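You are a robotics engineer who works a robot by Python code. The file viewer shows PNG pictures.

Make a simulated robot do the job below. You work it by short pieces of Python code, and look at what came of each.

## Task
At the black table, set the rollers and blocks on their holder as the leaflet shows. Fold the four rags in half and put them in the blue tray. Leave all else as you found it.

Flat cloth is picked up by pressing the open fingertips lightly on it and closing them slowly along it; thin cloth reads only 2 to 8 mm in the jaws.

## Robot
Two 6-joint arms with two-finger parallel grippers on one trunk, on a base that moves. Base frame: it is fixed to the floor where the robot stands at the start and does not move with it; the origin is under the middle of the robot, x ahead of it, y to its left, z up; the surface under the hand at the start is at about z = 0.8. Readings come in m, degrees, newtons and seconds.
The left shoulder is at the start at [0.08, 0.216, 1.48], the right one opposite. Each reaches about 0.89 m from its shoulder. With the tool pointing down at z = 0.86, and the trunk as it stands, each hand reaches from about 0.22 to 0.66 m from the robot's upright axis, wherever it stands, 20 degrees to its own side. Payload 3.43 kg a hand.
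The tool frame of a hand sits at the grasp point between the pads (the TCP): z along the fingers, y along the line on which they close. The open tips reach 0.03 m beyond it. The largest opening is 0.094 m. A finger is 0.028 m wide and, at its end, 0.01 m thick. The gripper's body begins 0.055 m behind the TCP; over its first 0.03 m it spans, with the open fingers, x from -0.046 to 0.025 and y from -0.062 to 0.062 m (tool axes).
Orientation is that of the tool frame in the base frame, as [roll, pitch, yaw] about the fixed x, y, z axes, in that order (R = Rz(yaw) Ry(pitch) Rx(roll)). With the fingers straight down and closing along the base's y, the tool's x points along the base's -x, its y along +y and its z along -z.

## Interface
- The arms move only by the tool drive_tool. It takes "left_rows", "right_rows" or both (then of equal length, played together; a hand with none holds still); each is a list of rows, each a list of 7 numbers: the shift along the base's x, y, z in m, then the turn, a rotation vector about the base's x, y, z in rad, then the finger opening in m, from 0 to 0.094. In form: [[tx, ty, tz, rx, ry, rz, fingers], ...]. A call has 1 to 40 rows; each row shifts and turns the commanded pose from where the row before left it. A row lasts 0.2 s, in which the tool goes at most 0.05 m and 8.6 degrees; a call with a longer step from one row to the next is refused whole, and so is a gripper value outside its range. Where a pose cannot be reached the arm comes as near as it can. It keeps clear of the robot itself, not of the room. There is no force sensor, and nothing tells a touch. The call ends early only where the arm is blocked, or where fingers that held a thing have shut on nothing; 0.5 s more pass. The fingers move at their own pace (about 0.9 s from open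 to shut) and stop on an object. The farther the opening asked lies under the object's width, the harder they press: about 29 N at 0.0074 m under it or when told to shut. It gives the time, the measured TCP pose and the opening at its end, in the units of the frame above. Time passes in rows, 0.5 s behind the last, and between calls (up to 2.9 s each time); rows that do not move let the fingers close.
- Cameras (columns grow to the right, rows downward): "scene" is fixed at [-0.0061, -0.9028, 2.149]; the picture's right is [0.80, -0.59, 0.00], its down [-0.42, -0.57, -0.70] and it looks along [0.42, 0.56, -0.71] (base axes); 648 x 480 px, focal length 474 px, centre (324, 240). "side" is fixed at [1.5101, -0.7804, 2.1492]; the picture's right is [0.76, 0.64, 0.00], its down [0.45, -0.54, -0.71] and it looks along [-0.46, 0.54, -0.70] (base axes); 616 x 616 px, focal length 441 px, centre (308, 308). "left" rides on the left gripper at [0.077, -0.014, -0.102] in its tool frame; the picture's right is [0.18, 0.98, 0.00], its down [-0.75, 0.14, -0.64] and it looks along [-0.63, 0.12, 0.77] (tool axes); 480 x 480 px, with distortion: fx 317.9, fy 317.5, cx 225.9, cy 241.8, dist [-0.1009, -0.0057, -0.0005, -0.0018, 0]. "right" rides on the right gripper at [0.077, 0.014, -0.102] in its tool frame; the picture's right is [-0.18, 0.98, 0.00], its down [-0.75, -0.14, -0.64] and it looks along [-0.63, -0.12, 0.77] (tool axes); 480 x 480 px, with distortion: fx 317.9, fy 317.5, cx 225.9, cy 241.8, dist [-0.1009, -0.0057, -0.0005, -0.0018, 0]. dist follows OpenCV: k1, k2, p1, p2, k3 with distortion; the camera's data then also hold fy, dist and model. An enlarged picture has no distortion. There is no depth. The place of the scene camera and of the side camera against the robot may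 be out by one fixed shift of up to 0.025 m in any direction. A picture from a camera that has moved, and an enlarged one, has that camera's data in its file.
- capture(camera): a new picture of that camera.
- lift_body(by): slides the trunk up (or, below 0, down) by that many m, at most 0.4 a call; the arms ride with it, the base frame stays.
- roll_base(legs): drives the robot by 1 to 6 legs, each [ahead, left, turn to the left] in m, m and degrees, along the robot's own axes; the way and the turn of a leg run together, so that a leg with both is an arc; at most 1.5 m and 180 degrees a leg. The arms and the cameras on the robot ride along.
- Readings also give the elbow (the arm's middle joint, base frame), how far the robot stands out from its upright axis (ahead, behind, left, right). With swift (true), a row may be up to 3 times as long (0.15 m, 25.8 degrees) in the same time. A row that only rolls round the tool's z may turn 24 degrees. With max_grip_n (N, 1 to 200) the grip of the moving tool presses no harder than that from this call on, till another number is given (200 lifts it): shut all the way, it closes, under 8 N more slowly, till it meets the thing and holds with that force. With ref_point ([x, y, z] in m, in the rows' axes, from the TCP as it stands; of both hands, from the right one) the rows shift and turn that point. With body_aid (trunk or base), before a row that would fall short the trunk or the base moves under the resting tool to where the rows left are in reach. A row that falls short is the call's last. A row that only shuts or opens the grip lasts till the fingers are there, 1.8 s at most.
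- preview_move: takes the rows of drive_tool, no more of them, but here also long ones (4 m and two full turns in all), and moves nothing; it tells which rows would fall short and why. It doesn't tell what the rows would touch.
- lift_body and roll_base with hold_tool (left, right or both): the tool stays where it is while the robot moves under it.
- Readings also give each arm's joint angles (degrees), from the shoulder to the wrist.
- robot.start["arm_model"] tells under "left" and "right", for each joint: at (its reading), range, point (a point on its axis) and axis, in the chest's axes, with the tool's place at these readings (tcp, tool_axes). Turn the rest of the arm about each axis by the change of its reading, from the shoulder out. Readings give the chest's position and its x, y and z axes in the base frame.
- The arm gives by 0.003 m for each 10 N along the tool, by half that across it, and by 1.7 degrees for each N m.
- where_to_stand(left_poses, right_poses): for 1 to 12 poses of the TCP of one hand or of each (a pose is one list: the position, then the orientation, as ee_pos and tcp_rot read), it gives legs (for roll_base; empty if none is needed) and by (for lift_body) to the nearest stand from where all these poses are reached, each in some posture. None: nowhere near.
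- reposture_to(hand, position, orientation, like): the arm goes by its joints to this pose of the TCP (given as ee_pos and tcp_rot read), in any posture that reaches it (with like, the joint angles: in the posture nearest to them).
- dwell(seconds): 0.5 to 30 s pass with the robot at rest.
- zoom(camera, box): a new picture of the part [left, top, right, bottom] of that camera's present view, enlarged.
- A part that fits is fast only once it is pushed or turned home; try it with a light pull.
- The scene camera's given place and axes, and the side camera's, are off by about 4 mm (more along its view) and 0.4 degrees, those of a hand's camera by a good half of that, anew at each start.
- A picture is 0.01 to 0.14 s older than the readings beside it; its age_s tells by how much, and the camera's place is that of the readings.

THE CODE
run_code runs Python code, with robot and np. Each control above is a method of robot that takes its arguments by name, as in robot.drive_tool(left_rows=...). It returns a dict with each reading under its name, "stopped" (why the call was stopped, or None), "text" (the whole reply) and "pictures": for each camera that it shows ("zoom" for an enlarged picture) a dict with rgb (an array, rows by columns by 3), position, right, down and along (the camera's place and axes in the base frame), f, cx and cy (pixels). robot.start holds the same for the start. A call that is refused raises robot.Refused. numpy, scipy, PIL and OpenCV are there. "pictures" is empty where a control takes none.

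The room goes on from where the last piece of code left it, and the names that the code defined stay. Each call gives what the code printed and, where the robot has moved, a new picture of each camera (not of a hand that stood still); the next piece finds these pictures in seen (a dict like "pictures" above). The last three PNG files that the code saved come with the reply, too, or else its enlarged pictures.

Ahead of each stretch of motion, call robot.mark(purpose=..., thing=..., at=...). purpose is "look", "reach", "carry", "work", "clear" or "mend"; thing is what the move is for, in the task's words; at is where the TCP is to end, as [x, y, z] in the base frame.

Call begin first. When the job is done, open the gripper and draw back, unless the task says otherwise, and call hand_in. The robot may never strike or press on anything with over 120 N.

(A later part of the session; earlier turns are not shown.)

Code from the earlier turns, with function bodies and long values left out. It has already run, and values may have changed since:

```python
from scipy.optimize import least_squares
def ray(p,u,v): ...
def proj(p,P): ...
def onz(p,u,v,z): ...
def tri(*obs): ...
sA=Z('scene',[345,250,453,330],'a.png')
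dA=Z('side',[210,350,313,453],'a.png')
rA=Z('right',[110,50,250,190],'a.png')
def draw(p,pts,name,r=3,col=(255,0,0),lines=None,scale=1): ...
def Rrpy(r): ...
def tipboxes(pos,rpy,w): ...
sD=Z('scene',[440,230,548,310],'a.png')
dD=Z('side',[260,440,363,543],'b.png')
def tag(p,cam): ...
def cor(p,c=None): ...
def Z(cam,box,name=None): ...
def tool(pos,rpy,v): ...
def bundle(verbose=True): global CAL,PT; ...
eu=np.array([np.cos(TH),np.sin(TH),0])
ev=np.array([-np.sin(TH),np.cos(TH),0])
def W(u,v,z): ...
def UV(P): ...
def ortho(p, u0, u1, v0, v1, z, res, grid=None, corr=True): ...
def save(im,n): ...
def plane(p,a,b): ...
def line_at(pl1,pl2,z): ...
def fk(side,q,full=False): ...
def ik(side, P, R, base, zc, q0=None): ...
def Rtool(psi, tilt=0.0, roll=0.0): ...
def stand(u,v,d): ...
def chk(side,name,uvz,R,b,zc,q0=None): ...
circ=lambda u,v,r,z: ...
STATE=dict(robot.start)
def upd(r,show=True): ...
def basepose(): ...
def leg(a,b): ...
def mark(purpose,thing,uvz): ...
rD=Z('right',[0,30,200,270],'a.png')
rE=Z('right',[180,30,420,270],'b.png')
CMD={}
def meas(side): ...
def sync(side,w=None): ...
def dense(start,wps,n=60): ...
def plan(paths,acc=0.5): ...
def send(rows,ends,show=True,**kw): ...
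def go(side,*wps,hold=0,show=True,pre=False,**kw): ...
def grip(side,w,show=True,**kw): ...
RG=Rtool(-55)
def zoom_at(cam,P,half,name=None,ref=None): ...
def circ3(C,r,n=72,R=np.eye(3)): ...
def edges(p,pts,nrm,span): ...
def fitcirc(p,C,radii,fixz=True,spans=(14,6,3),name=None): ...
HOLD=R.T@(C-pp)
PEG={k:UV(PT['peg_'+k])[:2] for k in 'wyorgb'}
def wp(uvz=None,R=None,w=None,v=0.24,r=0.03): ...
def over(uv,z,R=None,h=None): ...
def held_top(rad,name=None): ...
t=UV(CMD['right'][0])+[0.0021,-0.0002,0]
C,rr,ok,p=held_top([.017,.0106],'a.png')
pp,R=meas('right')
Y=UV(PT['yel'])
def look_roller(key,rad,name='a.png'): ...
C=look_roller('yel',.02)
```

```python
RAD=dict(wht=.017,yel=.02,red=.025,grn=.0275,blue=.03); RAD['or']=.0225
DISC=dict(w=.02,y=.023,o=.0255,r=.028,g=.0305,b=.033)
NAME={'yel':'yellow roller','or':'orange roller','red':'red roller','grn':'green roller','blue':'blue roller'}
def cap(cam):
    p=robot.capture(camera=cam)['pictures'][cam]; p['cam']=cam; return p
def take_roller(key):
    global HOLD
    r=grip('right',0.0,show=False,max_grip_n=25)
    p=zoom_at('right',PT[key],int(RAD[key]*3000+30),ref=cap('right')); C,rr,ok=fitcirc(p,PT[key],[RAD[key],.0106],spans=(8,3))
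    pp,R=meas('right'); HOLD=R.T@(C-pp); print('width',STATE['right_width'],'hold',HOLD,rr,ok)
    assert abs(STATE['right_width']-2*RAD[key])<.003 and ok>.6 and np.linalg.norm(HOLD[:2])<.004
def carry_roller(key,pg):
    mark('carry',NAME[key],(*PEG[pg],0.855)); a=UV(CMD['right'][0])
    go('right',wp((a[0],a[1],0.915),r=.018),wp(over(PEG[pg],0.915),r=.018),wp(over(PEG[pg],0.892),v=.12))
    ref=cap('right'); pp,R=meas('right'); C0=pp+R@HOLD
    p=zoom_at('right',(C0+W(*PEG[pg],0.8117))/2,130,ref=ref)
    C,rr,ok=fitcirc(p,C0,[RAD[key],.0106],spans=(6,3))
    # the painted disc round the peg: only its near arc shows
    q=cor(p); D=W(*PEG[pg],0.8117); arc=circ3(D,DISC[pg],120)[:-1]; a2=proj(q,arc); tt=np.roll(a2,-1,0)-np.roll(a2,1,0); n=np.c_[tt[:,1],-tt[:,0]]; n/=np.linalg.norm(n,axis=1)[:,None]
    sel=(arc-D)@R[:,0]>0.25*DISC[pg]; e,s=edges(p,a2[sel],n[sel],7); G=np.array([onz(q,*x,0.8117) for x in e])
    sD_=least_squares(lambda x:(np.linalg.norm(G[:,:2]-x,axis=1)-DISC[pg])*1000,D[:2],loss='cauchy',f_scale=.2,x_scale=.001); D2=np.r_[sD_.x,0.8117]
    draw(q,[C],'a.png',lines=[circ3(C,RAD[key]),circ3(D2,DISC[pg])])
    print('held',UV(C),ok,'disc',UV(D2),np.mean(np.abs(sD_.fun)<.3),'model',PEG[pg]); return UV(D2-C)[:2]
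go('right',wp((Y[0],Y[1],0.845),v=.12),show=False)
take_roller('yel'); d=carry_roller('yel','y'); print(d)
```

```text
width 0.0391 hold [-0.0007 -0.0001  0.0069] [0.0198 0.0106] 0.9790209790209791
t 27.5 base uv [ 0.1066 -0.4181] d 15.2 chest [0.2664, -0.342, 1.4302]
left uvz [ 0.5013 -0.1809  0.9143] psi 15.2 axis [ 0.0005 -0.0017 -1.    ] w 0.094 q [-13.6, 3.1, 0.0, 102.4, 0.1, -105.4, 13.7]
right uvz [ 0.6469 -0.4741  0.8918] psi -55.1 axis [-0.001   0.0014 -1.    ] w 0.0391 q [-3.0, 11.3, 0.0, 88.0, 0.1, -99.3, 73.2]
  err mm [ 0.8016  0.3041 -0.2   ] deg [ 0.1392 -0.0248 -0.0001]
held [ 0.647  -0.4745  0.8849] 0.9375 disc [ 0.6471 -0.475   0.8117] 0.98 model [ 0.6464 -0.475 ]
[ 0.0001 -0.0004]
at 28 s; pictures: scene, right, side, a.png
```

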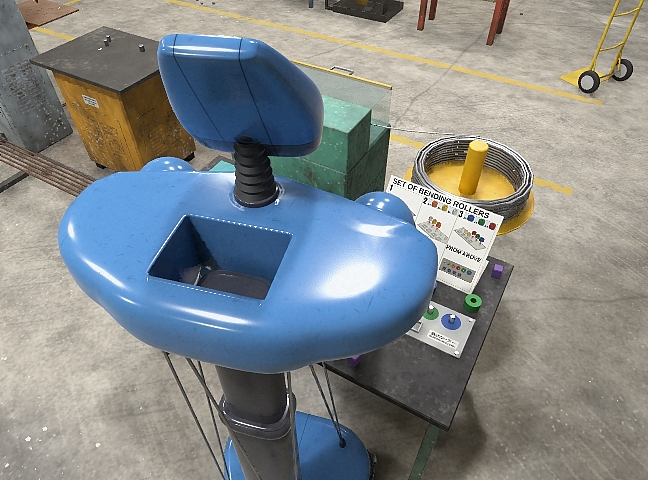

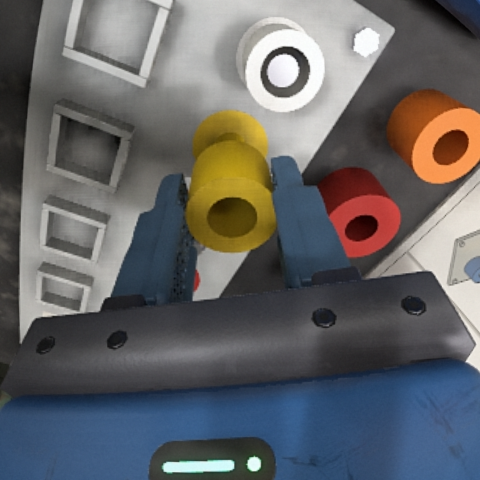

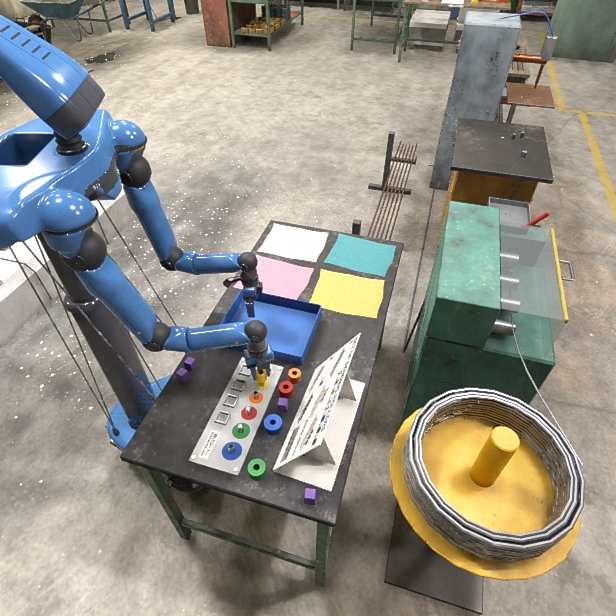

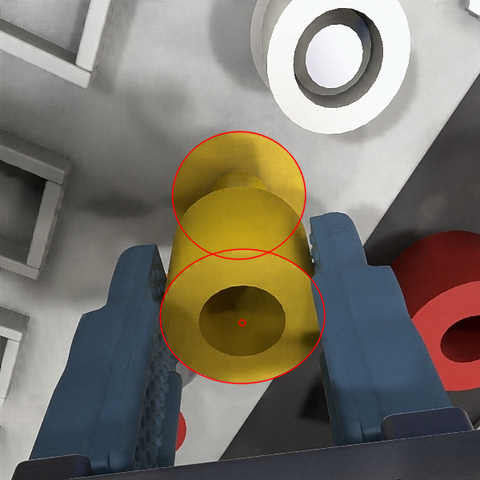

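```python
def seat_roller(key,pg,d):
    assert np.linalg.norm(d)<.003
    a=UV(CMD['right'][0]); a[:2]+=d*0.8; zs=0.8473+HOLD[2]
    go('right',wp((a[0],a[1],0.888),v=.06,r=.002),wp((a[0],a[1],zs-0.0015),v=.06),show=False)
    z=meas('right')[0][2]; print('seated at',z,'expected',zs); assert z<zs+0.0015
    mark('clear',NAME[key],(*PEG[pg],0.91))
    grip('right',2*RAD[key]+0.012,show=False)
def reach_roller(key,uv=None):
    a=UV(CMD['right'][0]); Y=UV(PT[key]) if uv is None else uv
    mark('reach',NAME[key],(Y[0],Y[1],0.845))
    go('right',wp((a[0],a[1],0.905),r=.018),wp((Y[0],Y[1],0.905),w=2*RAD[key]+0.016,r=.02),wp((Y[0],Y[1],0.845),v=.13),show=False)
seat_roller('yel','y',d)
reach_roller('or',(0.7505,-0.4114)); take_roller('or'); d=carry_roller('or','o'); print(d)
```

```text
seated at 0.8546 expected 0.85418568251904
width 0.0445 hold [ 0.0005 -0.0001  0.0078] [0.0222 0.0106] 0.9791666666666666
t 35.3 base uv [ 0.1067 -0.418 ] d 15.2 chest [0.2662, -0.3418, 1.4302]
left uvz [ 0.5011 -0.1807  0.9142] psi 15.2 axis [ 0.0005 -0.0017 -1.    ] w 0.094 q [-13.6, 3.1, 0.0, 102.4, 0.1, -105.4, 13.7]
right uvz [ 0.6474 -0.5356  0.8923] psi -55.1 axis [-0. -0. -1.] w 0.0445 q [5.2, 9.0, 0.0, 91.2, 0.0, -100.1, 65.1]
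  err mm [0.6865 0.1868 0.3   ] deg [ 0.0572 -0.082  -0.    ]
held [ 0.6471 -0.5354  0.8845] 0.951048951048951 disc [ 0.6468 -0.5355  0.8117] 1.0 model [ 0.6464 -0.5354]
[-0.0002 -0.0002]
at 35 s; pictures: scene, right, side, a.png
```

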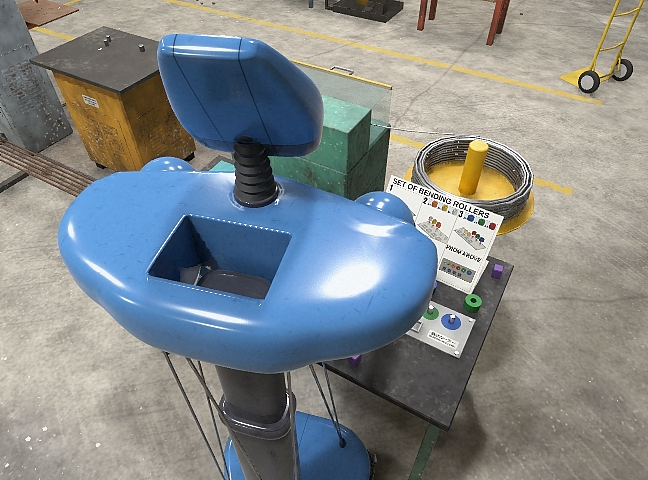

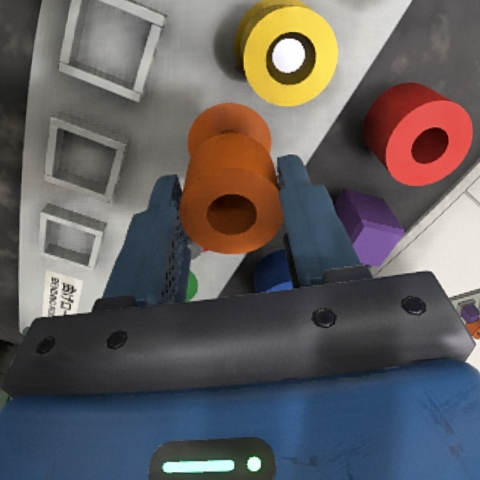

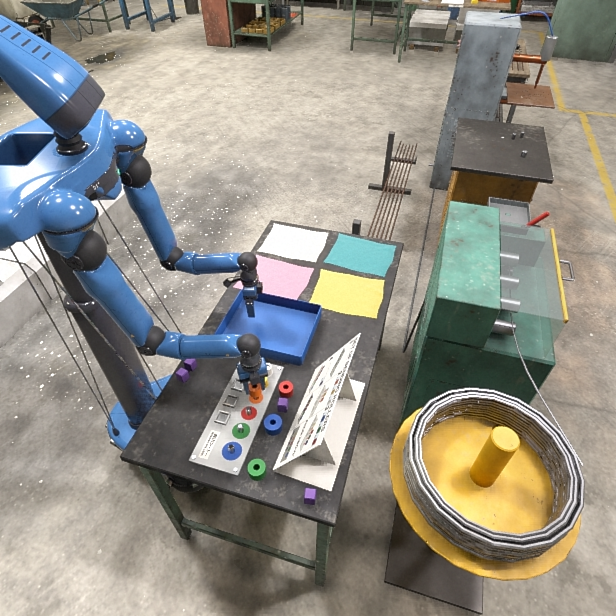

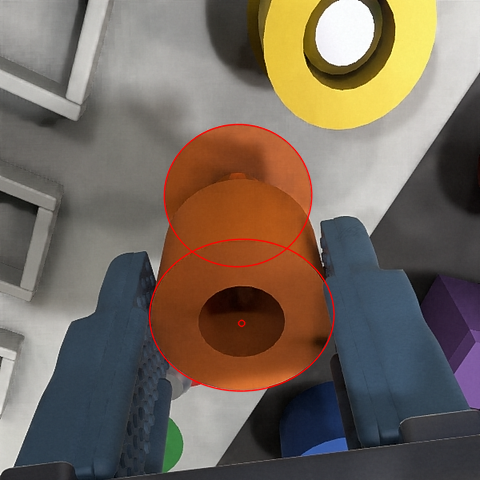

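```python
pb3=zoom_at('right',PT['b3'],60)
C=look_roller('red',.025,None)
seat_roller('or','o',d)
reach_roller('red'); take_roller('red'); d=carry_roller('red','r'); print(d)
```

```text
red seen [ 0.7392 -0.4783  0.8386] model [ 0.7395 -0.4784  0.8386] [0.0248 0.0106] 1.0 tcp [ 0.6474 -0.5356  0.8923]
seated at 0.8557 expected 0.855066048256399
width 0.049 hold [0.0008 0.     0.0061] [0.0246 0.0105] 0.9722222222222222
t 42.9 base uv [ 0.1067 -0.418 ] d 15.2 chest [0.2662, -0.342, 1.4302]
left uvz [ 0.5011 -0.1808  0.9143] psi 15.2 axis [ 0.0005 -0.0017 -1.    ] w 0.094 q [-13.6, 3.1, 0.0, 102.4, 0.1, -105.4, 13.7]
right uvz [ 0.6472 -0.6013  0.8914] psi -55.1 axis [-0. -0. -1.] w 0.049 q [14.4, 8.0, 0.0, 92.3, 0.0, -100.3, 55.9]
  err mm [ 0.3949 -0.0405 -0.6   ] deg [ 0.0572 -0.082  -0.    ]
held [ 0.6466 -0.6008  0.8853] 0.9370629370629371 disc [ 0.6468 -0.6012  0.8117] 1.0 model [ 0.6463 -0.6006]
[ 0.0001 -0.0004]
at 43 s; pictures: scene, right, side, a.png
```

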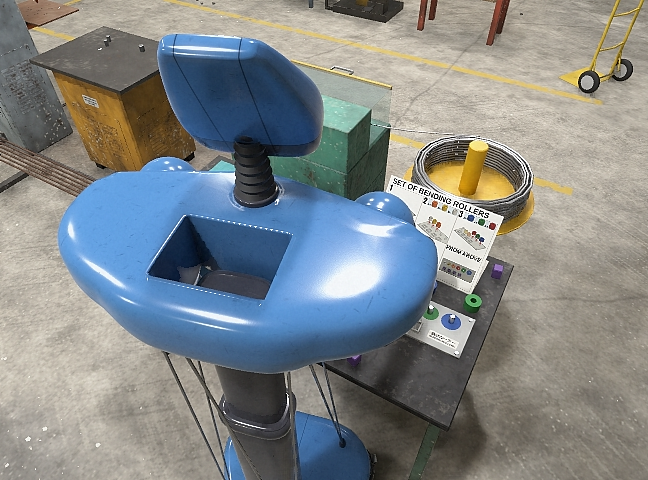

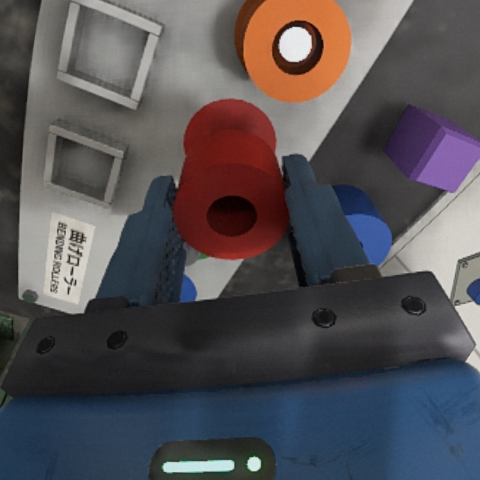

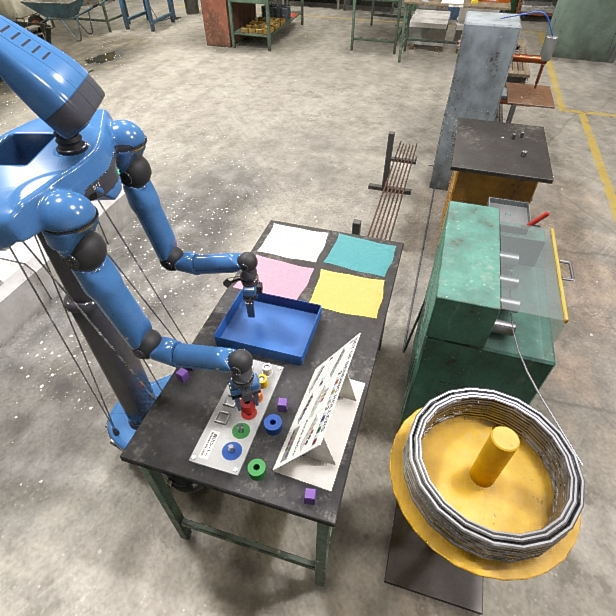

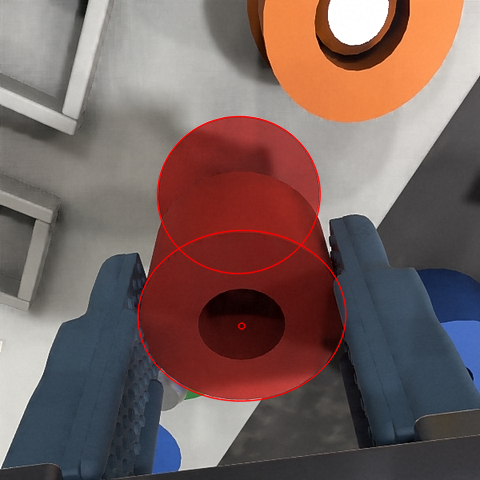

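```python
pb3b=zoom_at('right',PT['b3'],60)
def reach_roller(key,uv=None,R=None,extra=0.016):
    a=UV(CMD['right'][0]); Y=UV(PT[key]) if uv is None else uv
    mark('reach',NAME[key],(Y[0],Y[1],0.845))
    go('right',wp((a[0],a[1],0.905),r=.018),wp((Y[0],Y[1],0.905),R,w=2*RAD[key]+extra,r=.02),wp((Y[0],Y[1],0.845),v=.13),show=False)
def carry_roller(key,pg):
    mark('carry',NAME[key],(*PEG[pg],0.855)); a=UV(CMD['right'][0])
    go('right',wp((a[0],a[1],0.915),r=.018),wp(over(PEG[pg],0.915,RG),RG,r=.018),wp(over(PEG[pg],0.892,RG),v=.12))
    ref=cap('right'); pp,R=meas('right'); C0=pp+R@HOLD
    p=zoom_at('right',(C0+W(*PEG[pg],0.8117))/2,130,ref=ref)
    C,rr,ok=fitcirc(p,C0,[RAD[key],.0106],spans=(6,3))
    q=cor(p); D=W(*PEG[pg],0.8117); arc=circ3(D,DISC[pg],120)[:-1]; a2=proj(q,arc); tt=np.roll(a2,-1,0)-np.roll(a2,1,0); n=np.c_[tt[:,1],-tt[:,0]]; n/=np.linalg.norm(n,axis=1)[:,None]
    sel=(arc-D)@R[:,0]>0.25*DISC[pg]; e,s=edges(p,a2[sel],n[sel],7); G=np.array([onz(q,*x,0.8117) for x in e])
    sD_=least_squares(lambda x:(np.linalg.norm(G[:,:2]-x,axis=1)-DISC[pg])*1000,D[:2],loss='cauchy',f_scale=.2,x_scale=.001); D2=np.r_[sD_.x,0.8117]
    draw(q,[C],'a.png',lines=[circ3(C,RAD[key]),circ3(D2,DISC[pg])])
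    print('held',UV(C),ok,'disc',UV(D2),np.mean(np.abs(sD_.fun)<.3),'model',PEG[pg]); return UV(D2-C)[:2]
seat_roller('red','r',d)
reach_roller('grn',R=Rtool(-33),extra=0.014); take_roller('grn'); d=carry_roller('grn','g'); print(d)
```

```text
seated at 0.8545 expected 0.853370588025329
width 0.0547 hold [-0.0004 -0.0003  0.007 ] [0.0272 0.0106] 0.9652777777777778
t 50.7 base uv [ 0.1066 -0.4181] d 15.2 chest [0.2664, -0.342, 1.4302]
left uvz [ 0.5011 -0.1809  0.9143] psi 15.2 axis [ 0.0005 -0.0017 -1.    ] w 0.094 q [-13.6, 3.1, 0.0, 102.4, 0.1, -105.4, 13.7]
right uvz [ 0.6465 -0.6704  0.8916] psi -55.0 axis [ 0.0039  0.0006 -1.    ] w 0.0547 q [24.1, 8.5, 0.0, 91.7, 0.0, -100.0, 46.1]
  err mm [ 0.4852  0.1808 -0.4   ] deg [ 0.0328 -0.2212  0.0002]
held [ 0.6468 -0.6712  0.8846] 0.927007299270073 disc [ 0.6464 -0.6716  0.8117] 0.98 model [ 0.646  -0.6711]
[-0.0004 -0.0004]
at 51 s; pictures: scene, right, side, a.png
```

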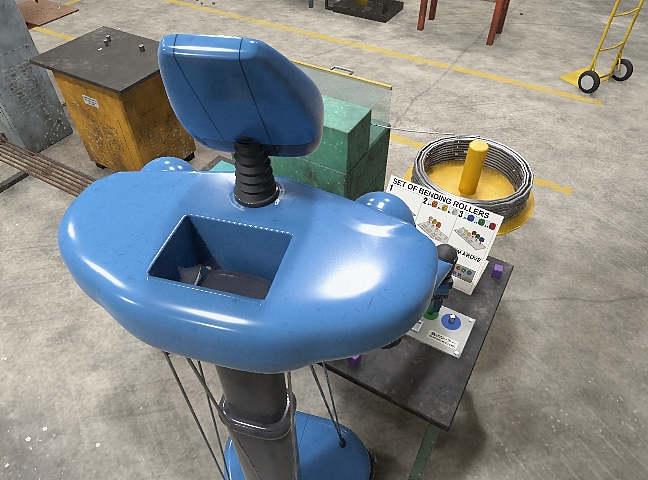

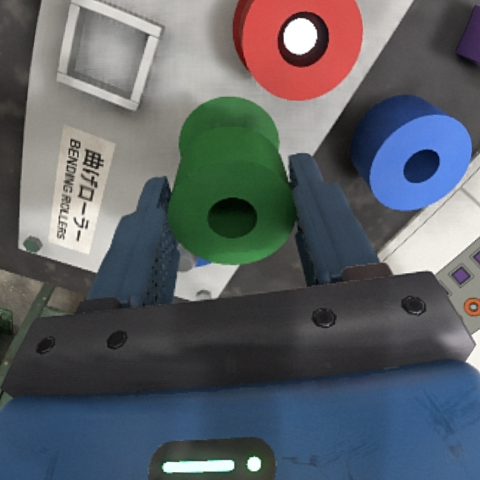

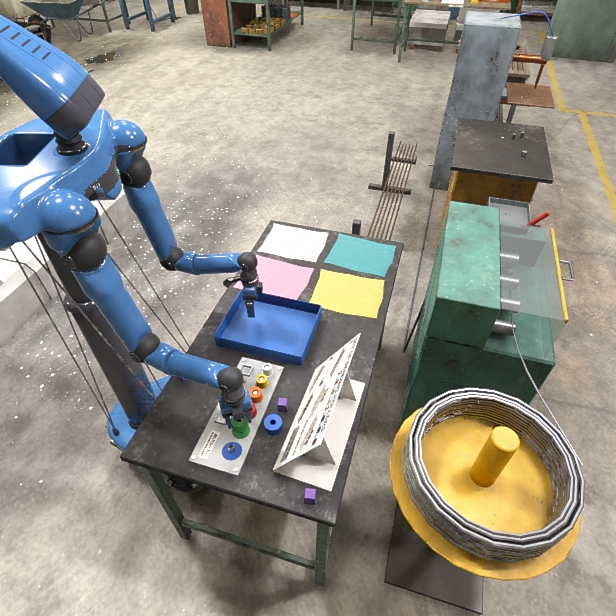

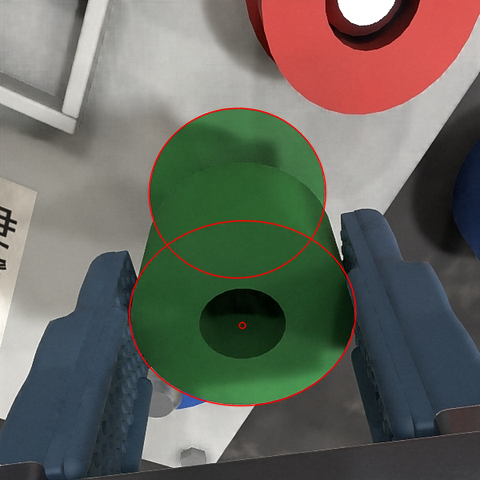

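```python
C=look_roller('blue',.03,None)
seat_roller('grn','g',d)
reach_roller('blue',extra=0.014); take_roller('blue'); d=carry_roller('blue','b'); print(d)
save(np.hstack([ortho(pb3,0.72,0.785,-0.58,-0.51,0.8463,0.00015,0.01),ortho(pb3b,0.72,0.785,-0.58,-0.51,0.8463,0.00015,0.01)]),'b.png')
```

```text
blue seen [ 0.7431 -0.6244  0.8381] model [ 0.7435 -0.6241  0.8381] [0.0298 0.0106] 0.9930555555555556 tcp [ 0.6465 -0.6704  0.8916]
seated at 0.8548 expected 0.8542583264949881
width 0.0592 hold [ 0.0003 -0.0002  0.0067] [0.0296 0.0106] 0.9722222222222222
t 58.2 base uv [ 0.1067 -0.418 ] d 15.2 chest [0.2666, -0.3421, 1.4302]
left uvz [ 0.5012 -0.181   0.9143] psi 15.2 axis [-0.  0. -1.] w 0.094 q [-13.6, 3.1, 0.0, 102.4, 0.1, -105.4, 13.7]
right uvz [ 0.6468 -0.7458  0.8917] psi -55.1 axis [-0. -0. -1.] w 0.0592 q [34.0, 11.5, 0.0, 87.7, 0.0, -99.2, 36.2]
  err mm [ 0.4257  0.6257 -0.3   ] deg [-0.   0.  -0.1]
held [ 0.6466 -0.7459  0.885 ] 0.9574468085106383 disc [ 0.6462 -0.7471  0.8117] 0.98 model [ 0.646  -0.7463]
[-0.0003 -0.0012]
at 58 s; pictures: scene, right, side, a.png, b.png
```

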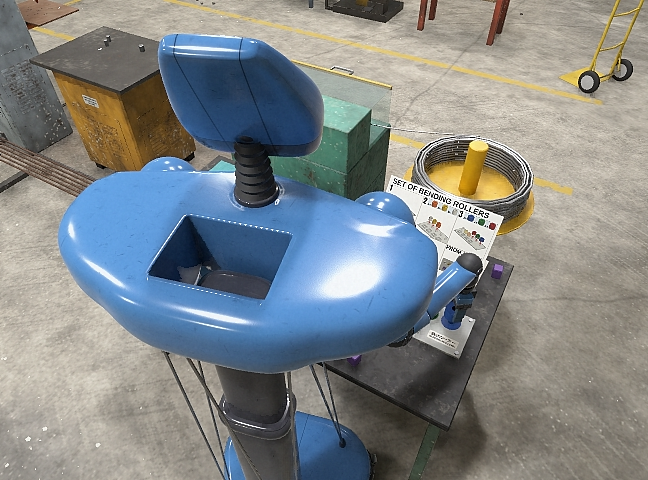

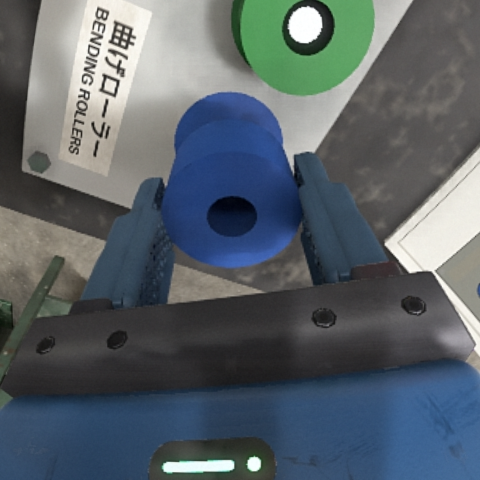

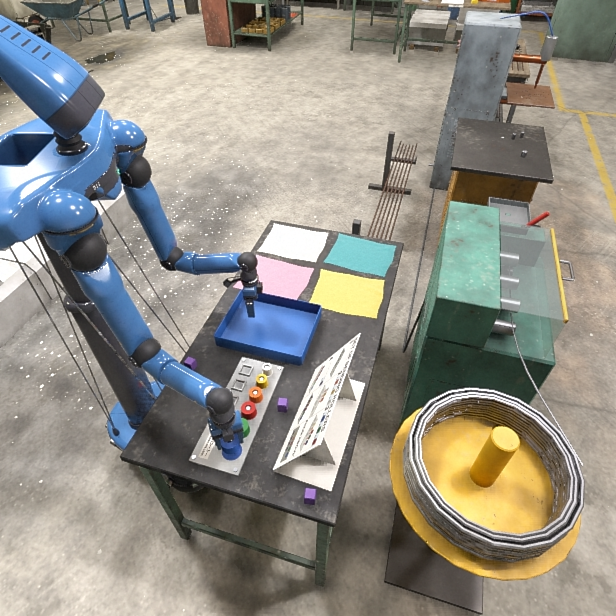

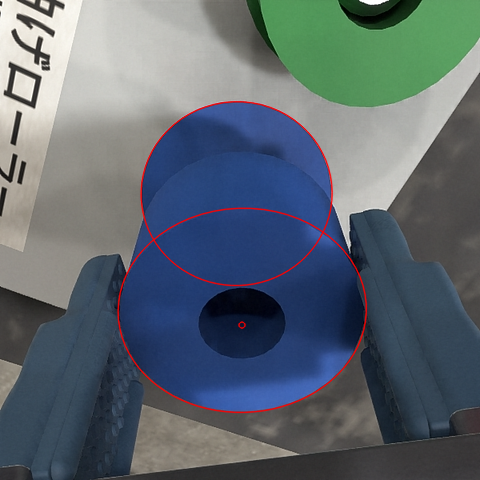

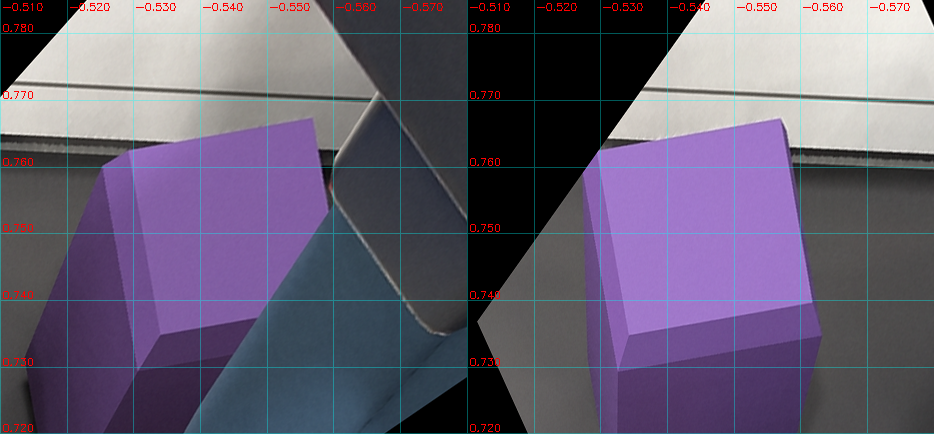

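```python
def sq3(C,yaw,h,n=12,inset=0.0):
    a=np.radians(23.5+yaw); e1=np.array([np.cos(a),np.sin(a),0]); e2=np.array([-np.sin(a),np.cos(a),0]); out=[]
    for k,(p,q) in enumerate([(e1,e2),(e2,-e1),(-e1,-e2),(-e2,e1)]):
        out.append([np.asarray(C)+h*p+t*q for t in np.linspace(-h+inset,h-inset,n)])
    return np.array(out)
def fitsq(p,C,yaw,h,spans=(7,3),sides=(0,1,2,3),name=None):
    q=cor(p); C=np.array(C,float)
    for span in spans:
        S=sq3(C,yaw,h,14,0.002); G=[];K=[]
        for k in sides:
            a=proj(q,S[k]); t=a[-1]-a[0]; n=np.array([t[1],-t[0]]); n/=np.linalg.norm(n)
            e,s=edges(p,a,[n]*len(a),span)
            for x,ss in zip(e,s):
                if ss>0.5: G.append(onz(q,*x,C[2])); K.append(k)
        G=np.array(G); K=np.array(K)
        def res(x):
            a=np.radians(23.5+x[2]*1000+90*K); return ((G[:,0]-x[0])*np.cos(a)+(G[:,1]-x[1])*np.sin(a)-h)*1000
        s=least_squares(res,[C[0],C[1],yaw/1000],loss='cauchy',f_scale=.2,x_scale=.001); C[:2]=s.x[:2]; yaw=s.x[2]*1000
    if name: draw(q,[C],name,lines=list(sq3(C,yaw,h,2)))
    return C,yaw,float(np.mean(np.abs(s.fun)<.35))
BL={'b3':[W(0.7511,-0.5457,0.8463),9.7],'b1':[W(0.3605,-0.4751,0.8465),-6.],'b2':[W(0.3565,-0.5297,0.8465),-14.],'b4':[W(0.9303,-0.8184,0.8465),8.]}
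for k,p in (('b3',pb3b),('b1',rA),('b2',rA),('b4',dD),('b4',sD)):
    C,yw,ok=fitsq(p,*BL[k],0.014,spans=(3,2)); print(k,UV(C),yw,ok)
    if k in('b1','b2','b3'): BL[k]=[C,yw]
SOCK=[(0.5683,v) for v in (-0.427,-0.497,-0.5667,-0.6365)]
seat_roller('blue','b',d)
def reach_block(k,k90=-90):
    a=UV(CMD['right'][0]); Y=UV(BL[k][0])
    mark('reach','block',(Y[0],Y[1],0.8535))
    go('right',wp((a[0],a[1],0.915),r=.018),wp((Y[0],Y[1],0.915),Rtool(BL[k][1]+k90),w=0.048,r=.02),wp((Y[0],Y[1],0.8535),v=.13),show=False)
def take_block(k):
    global HOLD,HYAW
    grip('right',0.0,show=False,max_grip_n=25)
    p=zoom_at('right',BL[k][0],70,ref=cap('right')); C,yw,ok=fitsq(p,*BL[k],0.014,spans=(6,3),name='b.png')
    pp,R=meas('right'); HOLD=R.T@(C-pp); psi=np.degrees(np.arctan2(-R[1,0],-R[0,0]))-23.5; HYAW=(yw-psi+45)%90-45
    print('width',STATE['right_width'],'hold',HOLD,'yaw in hand',HYAW,ok)
    assert abs(STATE['right_width']-0.032)<.003
reach_block('b3'); take_block('b3')
```

```text
b3 [ 0.7511 -0.5456  0.8463] 9.99049518571383 1.0
b1 [ 0.3604 -0.4753  0.8465] -6.211088924736172 0.9642857142857143
b2 [ 0.3567 -0.53    0.8465] -14.181258824929312 1.0
b4 [ 0.9298 -0.8185  0.8465] 9.171007779514884 1.0
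b4 [ 0.9304 -0.8191  0.8465] 8.808134884821985 0.9642857142857143
seated at 0.8548 expected 0.8540305144713513
width 0.0317 hold [-0.0007  0.0003  0.0067] yaw in hand 0.22246330729393549 1.0
at 64 s; pictures: scene, right, side, b.png
```

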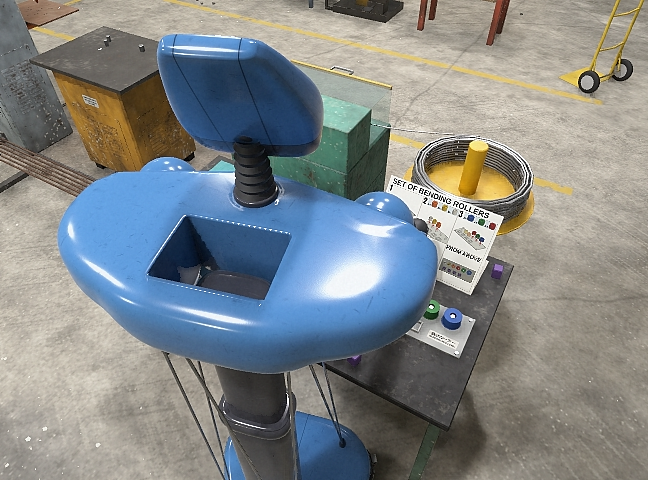

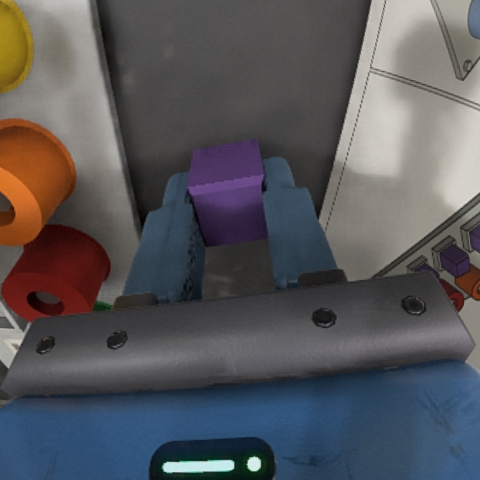

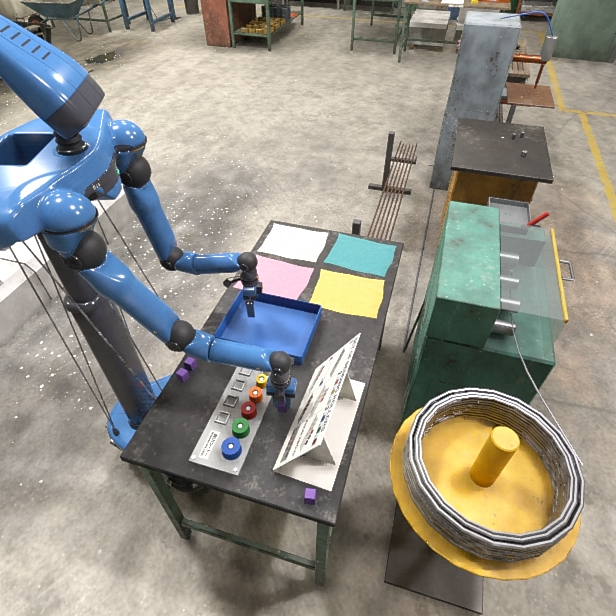

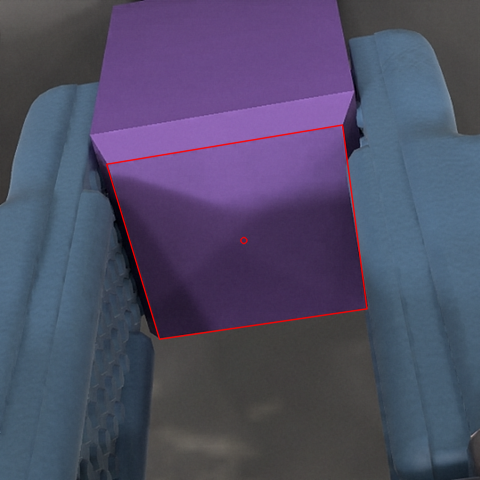

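```python
def carry_block(i,psi=-90):
    mark('carry','block',(*SOCK[i],0.863)); a=UV(CMD['right'][0]); Rb=Rtool(psi-HYAW)
    go('right',wp((a[0],a[1],0.922),r=.018),wp(over(SOCK[i],0.922,Rb),Rb,r=.018),wp(over(SOCK[i],0.884,Rb),v=.12))
    return check_block(i)
def check_block(i):
    ref=cap('right'); pp,R=meas('right'); C0=pp+R@HOLD; D=W(*SOCK[i],0.8232)
    p=zoom_at('right',(C0+D)/2,100,ref=ref); C,yw,ok=fitsq(p,C0,0,0.014,spans=(5,3))
    k=int(np.argmax([R[:,0]@e for e in (eu,ev,-eu,-ev)]))
    D2,yd,ok2=fitsq(p,D,0,0.0217,spans=(5,3),sides=((k-1)%4,k,(k+1)%4))
    draw(cor(p),[C],'a.png',lines=list(sq3(C,yw,.014,2))+list(sq3(D2,yd,.0217,2)))
    print('held',UV(C),yw,ok,'socket',UV(D2),yd,ok2,'model',SOCK[i]); return UV(D2-C)[:2]
d=carry_block(2); print(d)
```

```text
t 66.4 base uv [ 0.1067 -0.418 ] d 15.2 chest [0.2662, -0.342, 1.4302]
left uvz [ 0.5011 -0.1808  0.9143] psi 15.2 axis [ 0.0005 -0.0017 -1.    ] w 0.094 q [-13.6, 3.1, 0.0, 102.4, 0.1, -105.4, 13.7]
right uvz [ 0.5684 -0.5656  0.885 ] psi -90.0 axis [ 0.007  -0.0017 -1.    ] w 0.0317 q [7.9, -4.3, 0.0, 105.3, -0.1, -100.6, 97.3]
  err mm [0.3919 0.4766 1.    ] deg [-0.1008 -0.3998  0.2228]
held [ 0.5687 -0.566   0.8783] 0.15680484219310006 0.9642857142857143 socket [ 0.5688 -0.567   0.8232] 1.3160105828199098 0.7368421052631579 model (0.5683, -0.5667)
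[ 0.0001 -0.001 ]
at 66 s; pictures: scene, right, side, a.png
```

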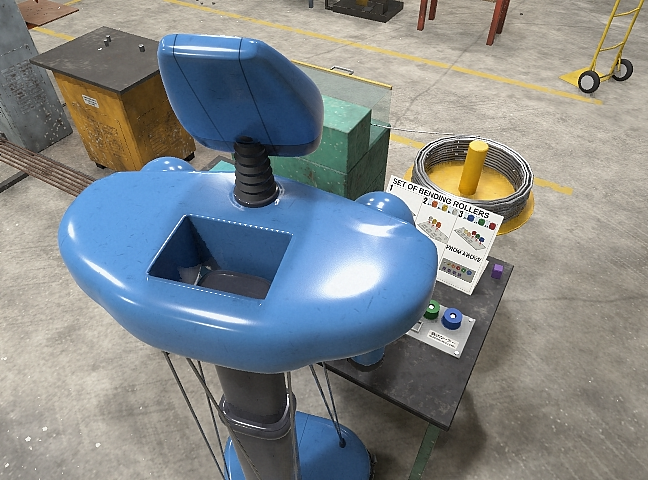

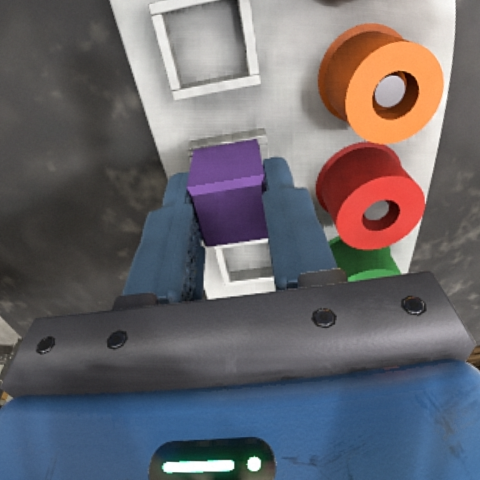

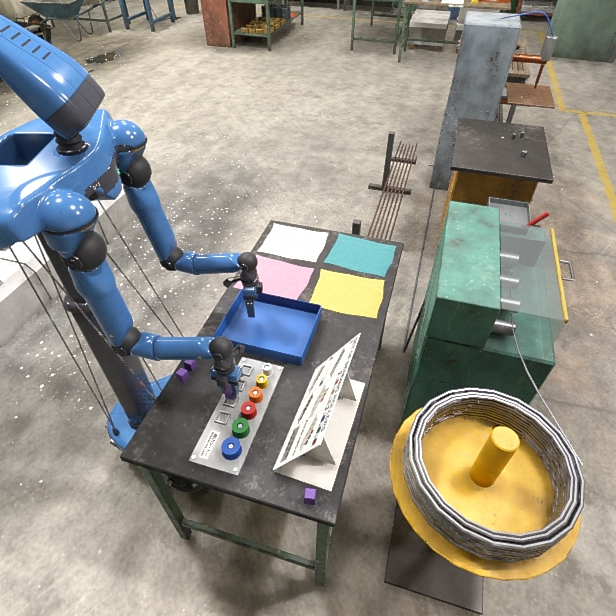

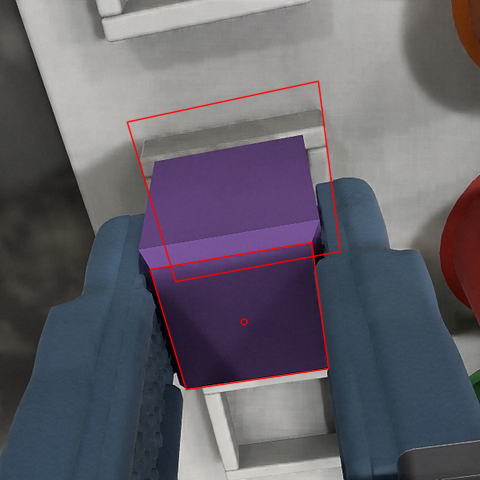

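```python
pf=Z('right',[110,0,330,220])
for p in (dA,sA,rD,rE,pf):
    out=[]
    for v in (-0.437,-0.507,-0.5767,-0.6466):
        D=W(0.5683,v,0.8232); a=proj(cor(p),sq3(D,0,.0217,2).reshape(-1,3))
        if a.min()>0 and a[:,0].max()<p['rgb'].shape[1] and a[:,1].max()<p['rgb'].shape[0]:
            D2,yd,ok=fitsq(p,D,0,0.0217,spans=(3,2)); out.append((np.round(UV(D2)[:2],4).tolist(),round(yd,1),round(ok,2)))
    print(p['cam'],out)
SOCK=[(0.5683,v) for v in (-0.437,-0.507,-0.5767,-0.6466)]
d=check_block(2); print(d)
```

```text
side [([0.568, -0.4367], np.float64(-0.0), 0.95), ([0.568, -0.5066], np.float64(0.0), 0.96), ([0.5679, -0.5764], np.float64(0.1), 0.98), ([0.5679, -0.6463], np.float64(-0.0), 0.98)]
scene [([0.5687, -0.4366], np.float64(-0.1), 0.76), ([0.5685, -0.5064], np.float64(-0.2), 0.88), ([0.5683, -0.5763], np.float64(-0.2), 0.96)]
right [([0.5687, -0.5766], np.float64(-0.2), 1.0), ([0.5685, -0.6463], np.float64(-0.2), 0.98)]
right [([0.569, -0.4373], np.float64(-0.2), 1.0), ([0.5689, -0.507], np.float64(-0.0), 1.0)]
right [([0.5685, -0.5775], np.float64(-0.4), 0.76)]
held [ 0.5687 -0.5659  0.8783] 0.08224685644717393 0.9642857142857143 socket [ 0.5683 -0.5776  0.8232] -0.894180181104478 0.8235294117647058 model (0.5683, -0.5767)
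[-0.0003 -0.0117]
at 66 s; pictures: a.png
```

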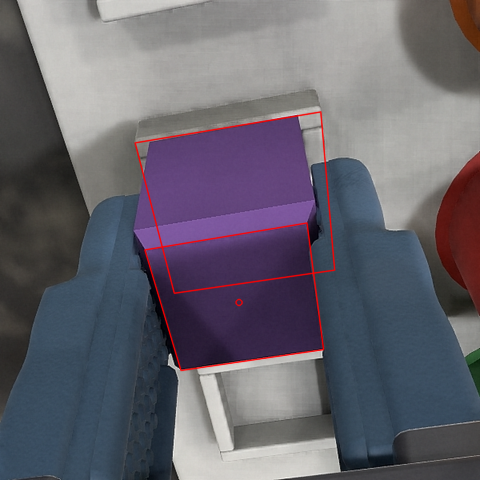

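```python
SOCK=[(0.5684,v) for v in (-0.437,-0.5069,-0.5769,-0.6467)]
def seat_block(i,d,guard=False):
    a=UV(CMD['right'][0]); a[:2]+=d; zs=0.8563+HOLD[2]
    if guard:
        go('right',wp((a[0],a[1],0.881),v=.06,r=.002),wp((a[0],a[1],zs+0.007),v=.04))
        assert meas('right')[0][2]<zs+0.0088
        go('right',wp((a[0],a[1],zs-0.0015),v=.04),show=False)
    else: go('right',wp((a[0],a[1],0.881),v=.06,r=.002),wp((a[0],a[1],zs-0.0015),v=.04),show=False)
    z=meas('right')[0][2]; print('seated at',z,'expected',zs); assert z<zs+0.0015
    mark('clear','block',(*SOCK[i],0.915))
    grip('right',0.044,show=False)
seat_block(2,np.array([-0.0002,-0.0111]),True)
p=zoom_at('side',W(*SOCK[2],0.84),40,'a.png')
```

```text
t 67.2 base uv [ 0.1066 -0.4181] d 15.2 chest [0.2661, -0.3419, 1.4301]
left uvz [ 0.501  -0.1808  0.9143] psi 15.2 axis [ 0.0005 -0.0017 -1.    ] w 0.094 q [-13.6, 3.1, 0.0, 102.4, 0.1, -105.4, 13.7]
right uvz [ 0.5683 -0.5764  0.8705] psi -90.0 axis [ 0.0052 -0.0017 -1.    ] w 0.0317 q [9.8, -4.6, 0.0, 103.0, -0.1, -98.1, 95.4]
  err mm [0.456  0.7312 0.4967] deg [-0.1006 -0.2998  0.2227]
seated at 0.8631 expected 0.8630033061538838
at 69 s; pictures: scene, right, side, a.png
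```

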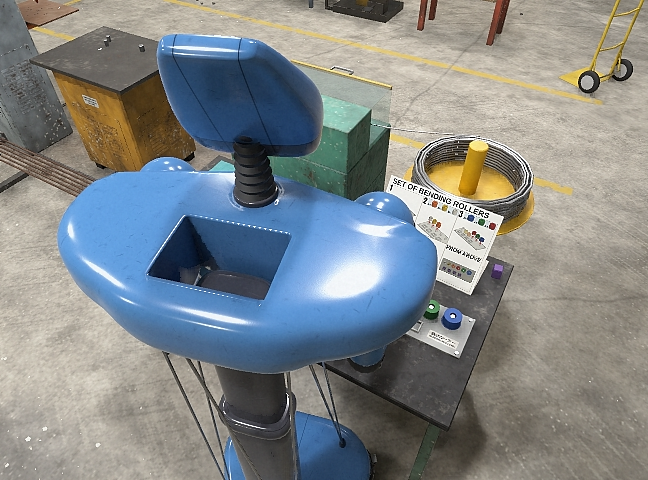

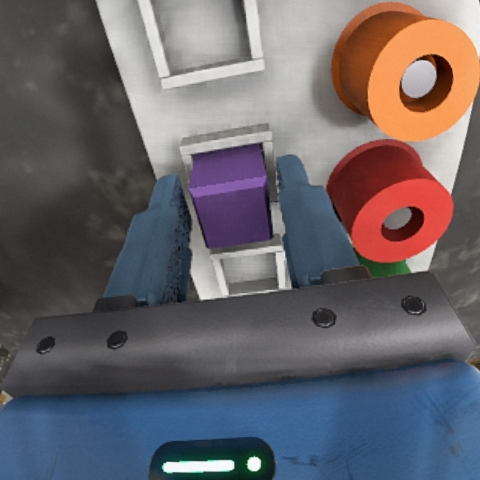

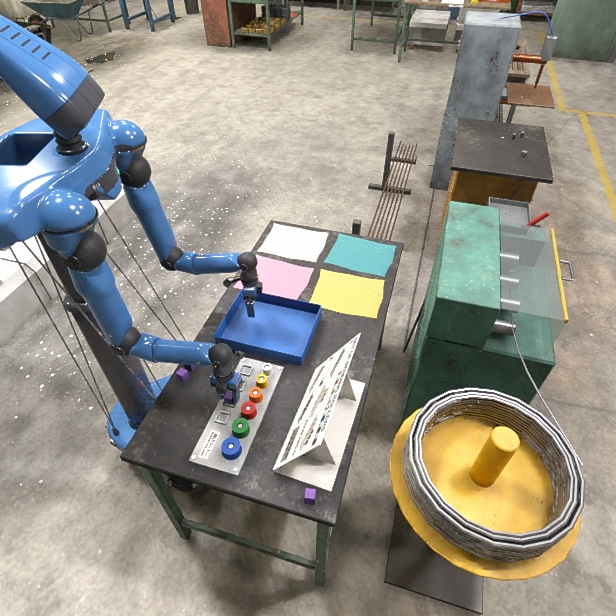

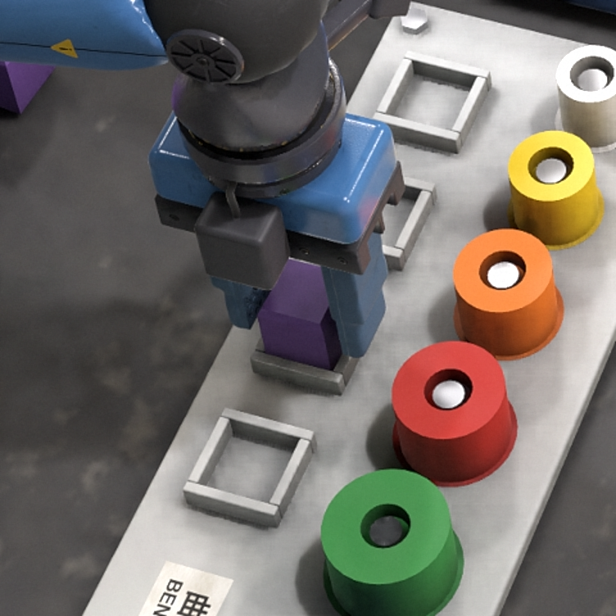

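```python
a=UV(CMD['right'][0]); Y=UV(BL['b2'][0])
print(go('right',wp((a[0],a[1],0.915),r=.018),wp((Y[0],Y[1],0.915),Rtool(BL['b2'][1]-90),w=0.048,r=.02),wp((Y[0],Y[1],0.8535),v=.13),pre=True))
chk('right','b2',(Y[0],Y[1],0.8535),Rtool(BL['b2'][1]-90),basepose(),1.43,STATE['right_joint angles'])
def reach_block(k,k90=-90,z=0.8535):
    a=UV(CMD['right'][0]); Y=UV(BL[k][0])
    mark('reach','block',(Y[0],Y[1],0.8535))
    go('right',wp((a[0],a[1],0.915),r=.018),wp((Y[0],Y[1],0.915),Rtool(BL[k][1]+k90),w=0.048,r=.02),wp((Y[0],Y[1],z),v=.13))
reach_block('b2',z=0.885)
p=zoom_at('right',BL['b2'][0],60,ref=cap('right')); C,yw,ok=fitsq(p,*BL['b2'],0.014,spans=(8,3),name='a.png'); print(UV(C),yw,ok,UV(BL['b2'][0]))
```

```text
every row is in reach
b2       [-18. -35.   0. 122.   0. -87. 138.] err 0.0 elbow [-0.087 -0.271  1.111]
t 71.0 base uv [ 0.1068 -0.418 ] d 15.2 chest [0.266, -0.3416, 1.4302]
left uvz [ 0.5011 -0.1805  0.9142] psi 15.2 axis [ 0.0005 -0.0017 -1.    ] w 0.094 q [-13.6, 3.1, 0.0, 102.4, 0.1, -105.4, 13.7]
right uvz [ 0.3569 -0.5299  0.8855] psi -104.3 axis [-0.0013 -0.0051 -1.    ] w 0.0466 q [-18.7, -35.3, 0.0, 127.9, -0.2, -92.8, 138.1]
  err mm [0.2564 0.1758 0.5   ] deg [-0.2908  0.0738 -0.1187]
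[ 0.3571 -0.5295  0.8465] -14.413304108937941 1.0 [ 0.3567 -0.53    0.8465]
at 71 s; pictures: scene, right, side, a.png
```

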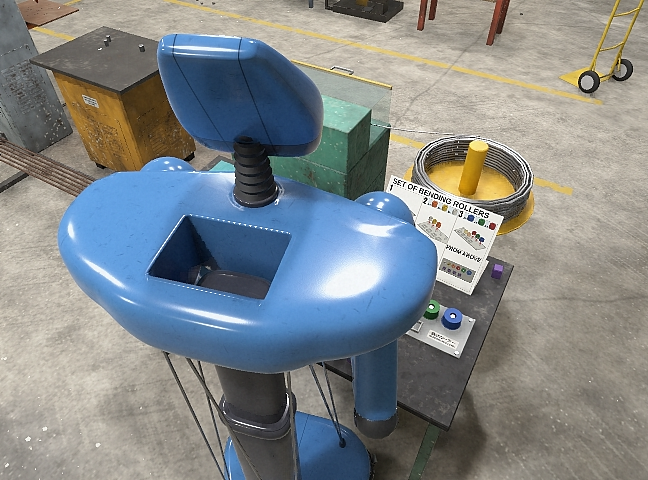

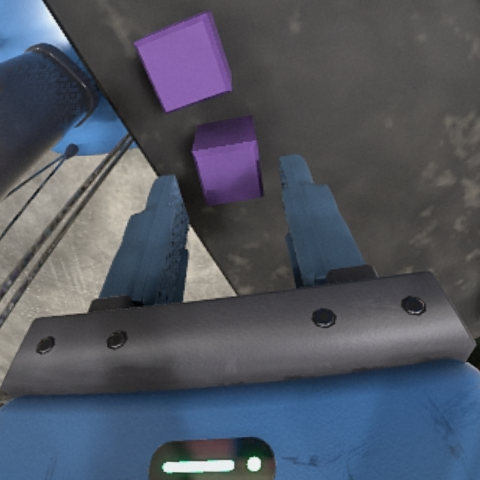

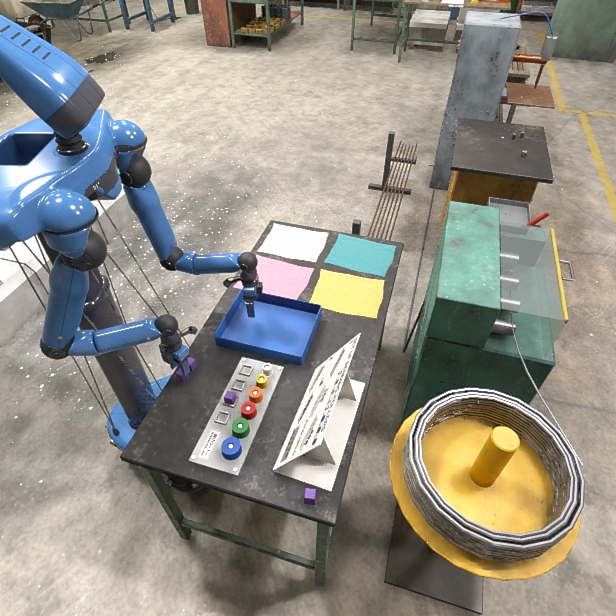

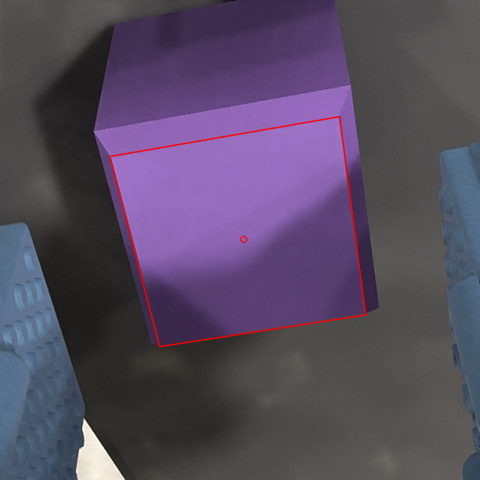

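```python
go('right',wp((0.3569,-0.5298,0.8535),v=.12),show=False)
take_block('b2'); d=carry_block(1); print(d)
```

```text
width 0.0319 hold [-0.0001  0.0005  0.0072] yaw in hand 0.11351193999041698 1.0
t 76.0 base uv [ 0.1066 -0.4181] d 15.2 chest [0.2661, -0.3419, 1.4302]
left uvz [ 0.501  -0.1808  0.9143] psi 15.2 axis [ 0.0005 -0.0017 -1.    ] w 0.094 q [-13.6, 3.1, 0.0, 102.4, 0.1, -105.4, 13.7]
right uvz [ 0.5681 -0.5068  0.8838] psi -90.0 axis [ 0.0017  0.0035 -1.    ] w 0.0317 q [-1.8, -2.3, 0.0, 103.0, 0.1, -100.5, 107.0]
  err mm [ 0.2915 -0.0082 -0.2   ] deg [ 0.1999 -0.1002  0.1133]
held [ 0.5684 -0.5071  0.8766] 0.17927565963452982 0.9821428571428571 socket [ 0.5694 -0.5064  0.8232] -0.431107445947048 0.8571428571428571 model (0.5684, -0.5069)
[0.001  0.0007]
at 76 s; pictures: scene, right, side, b.png, a.png
```

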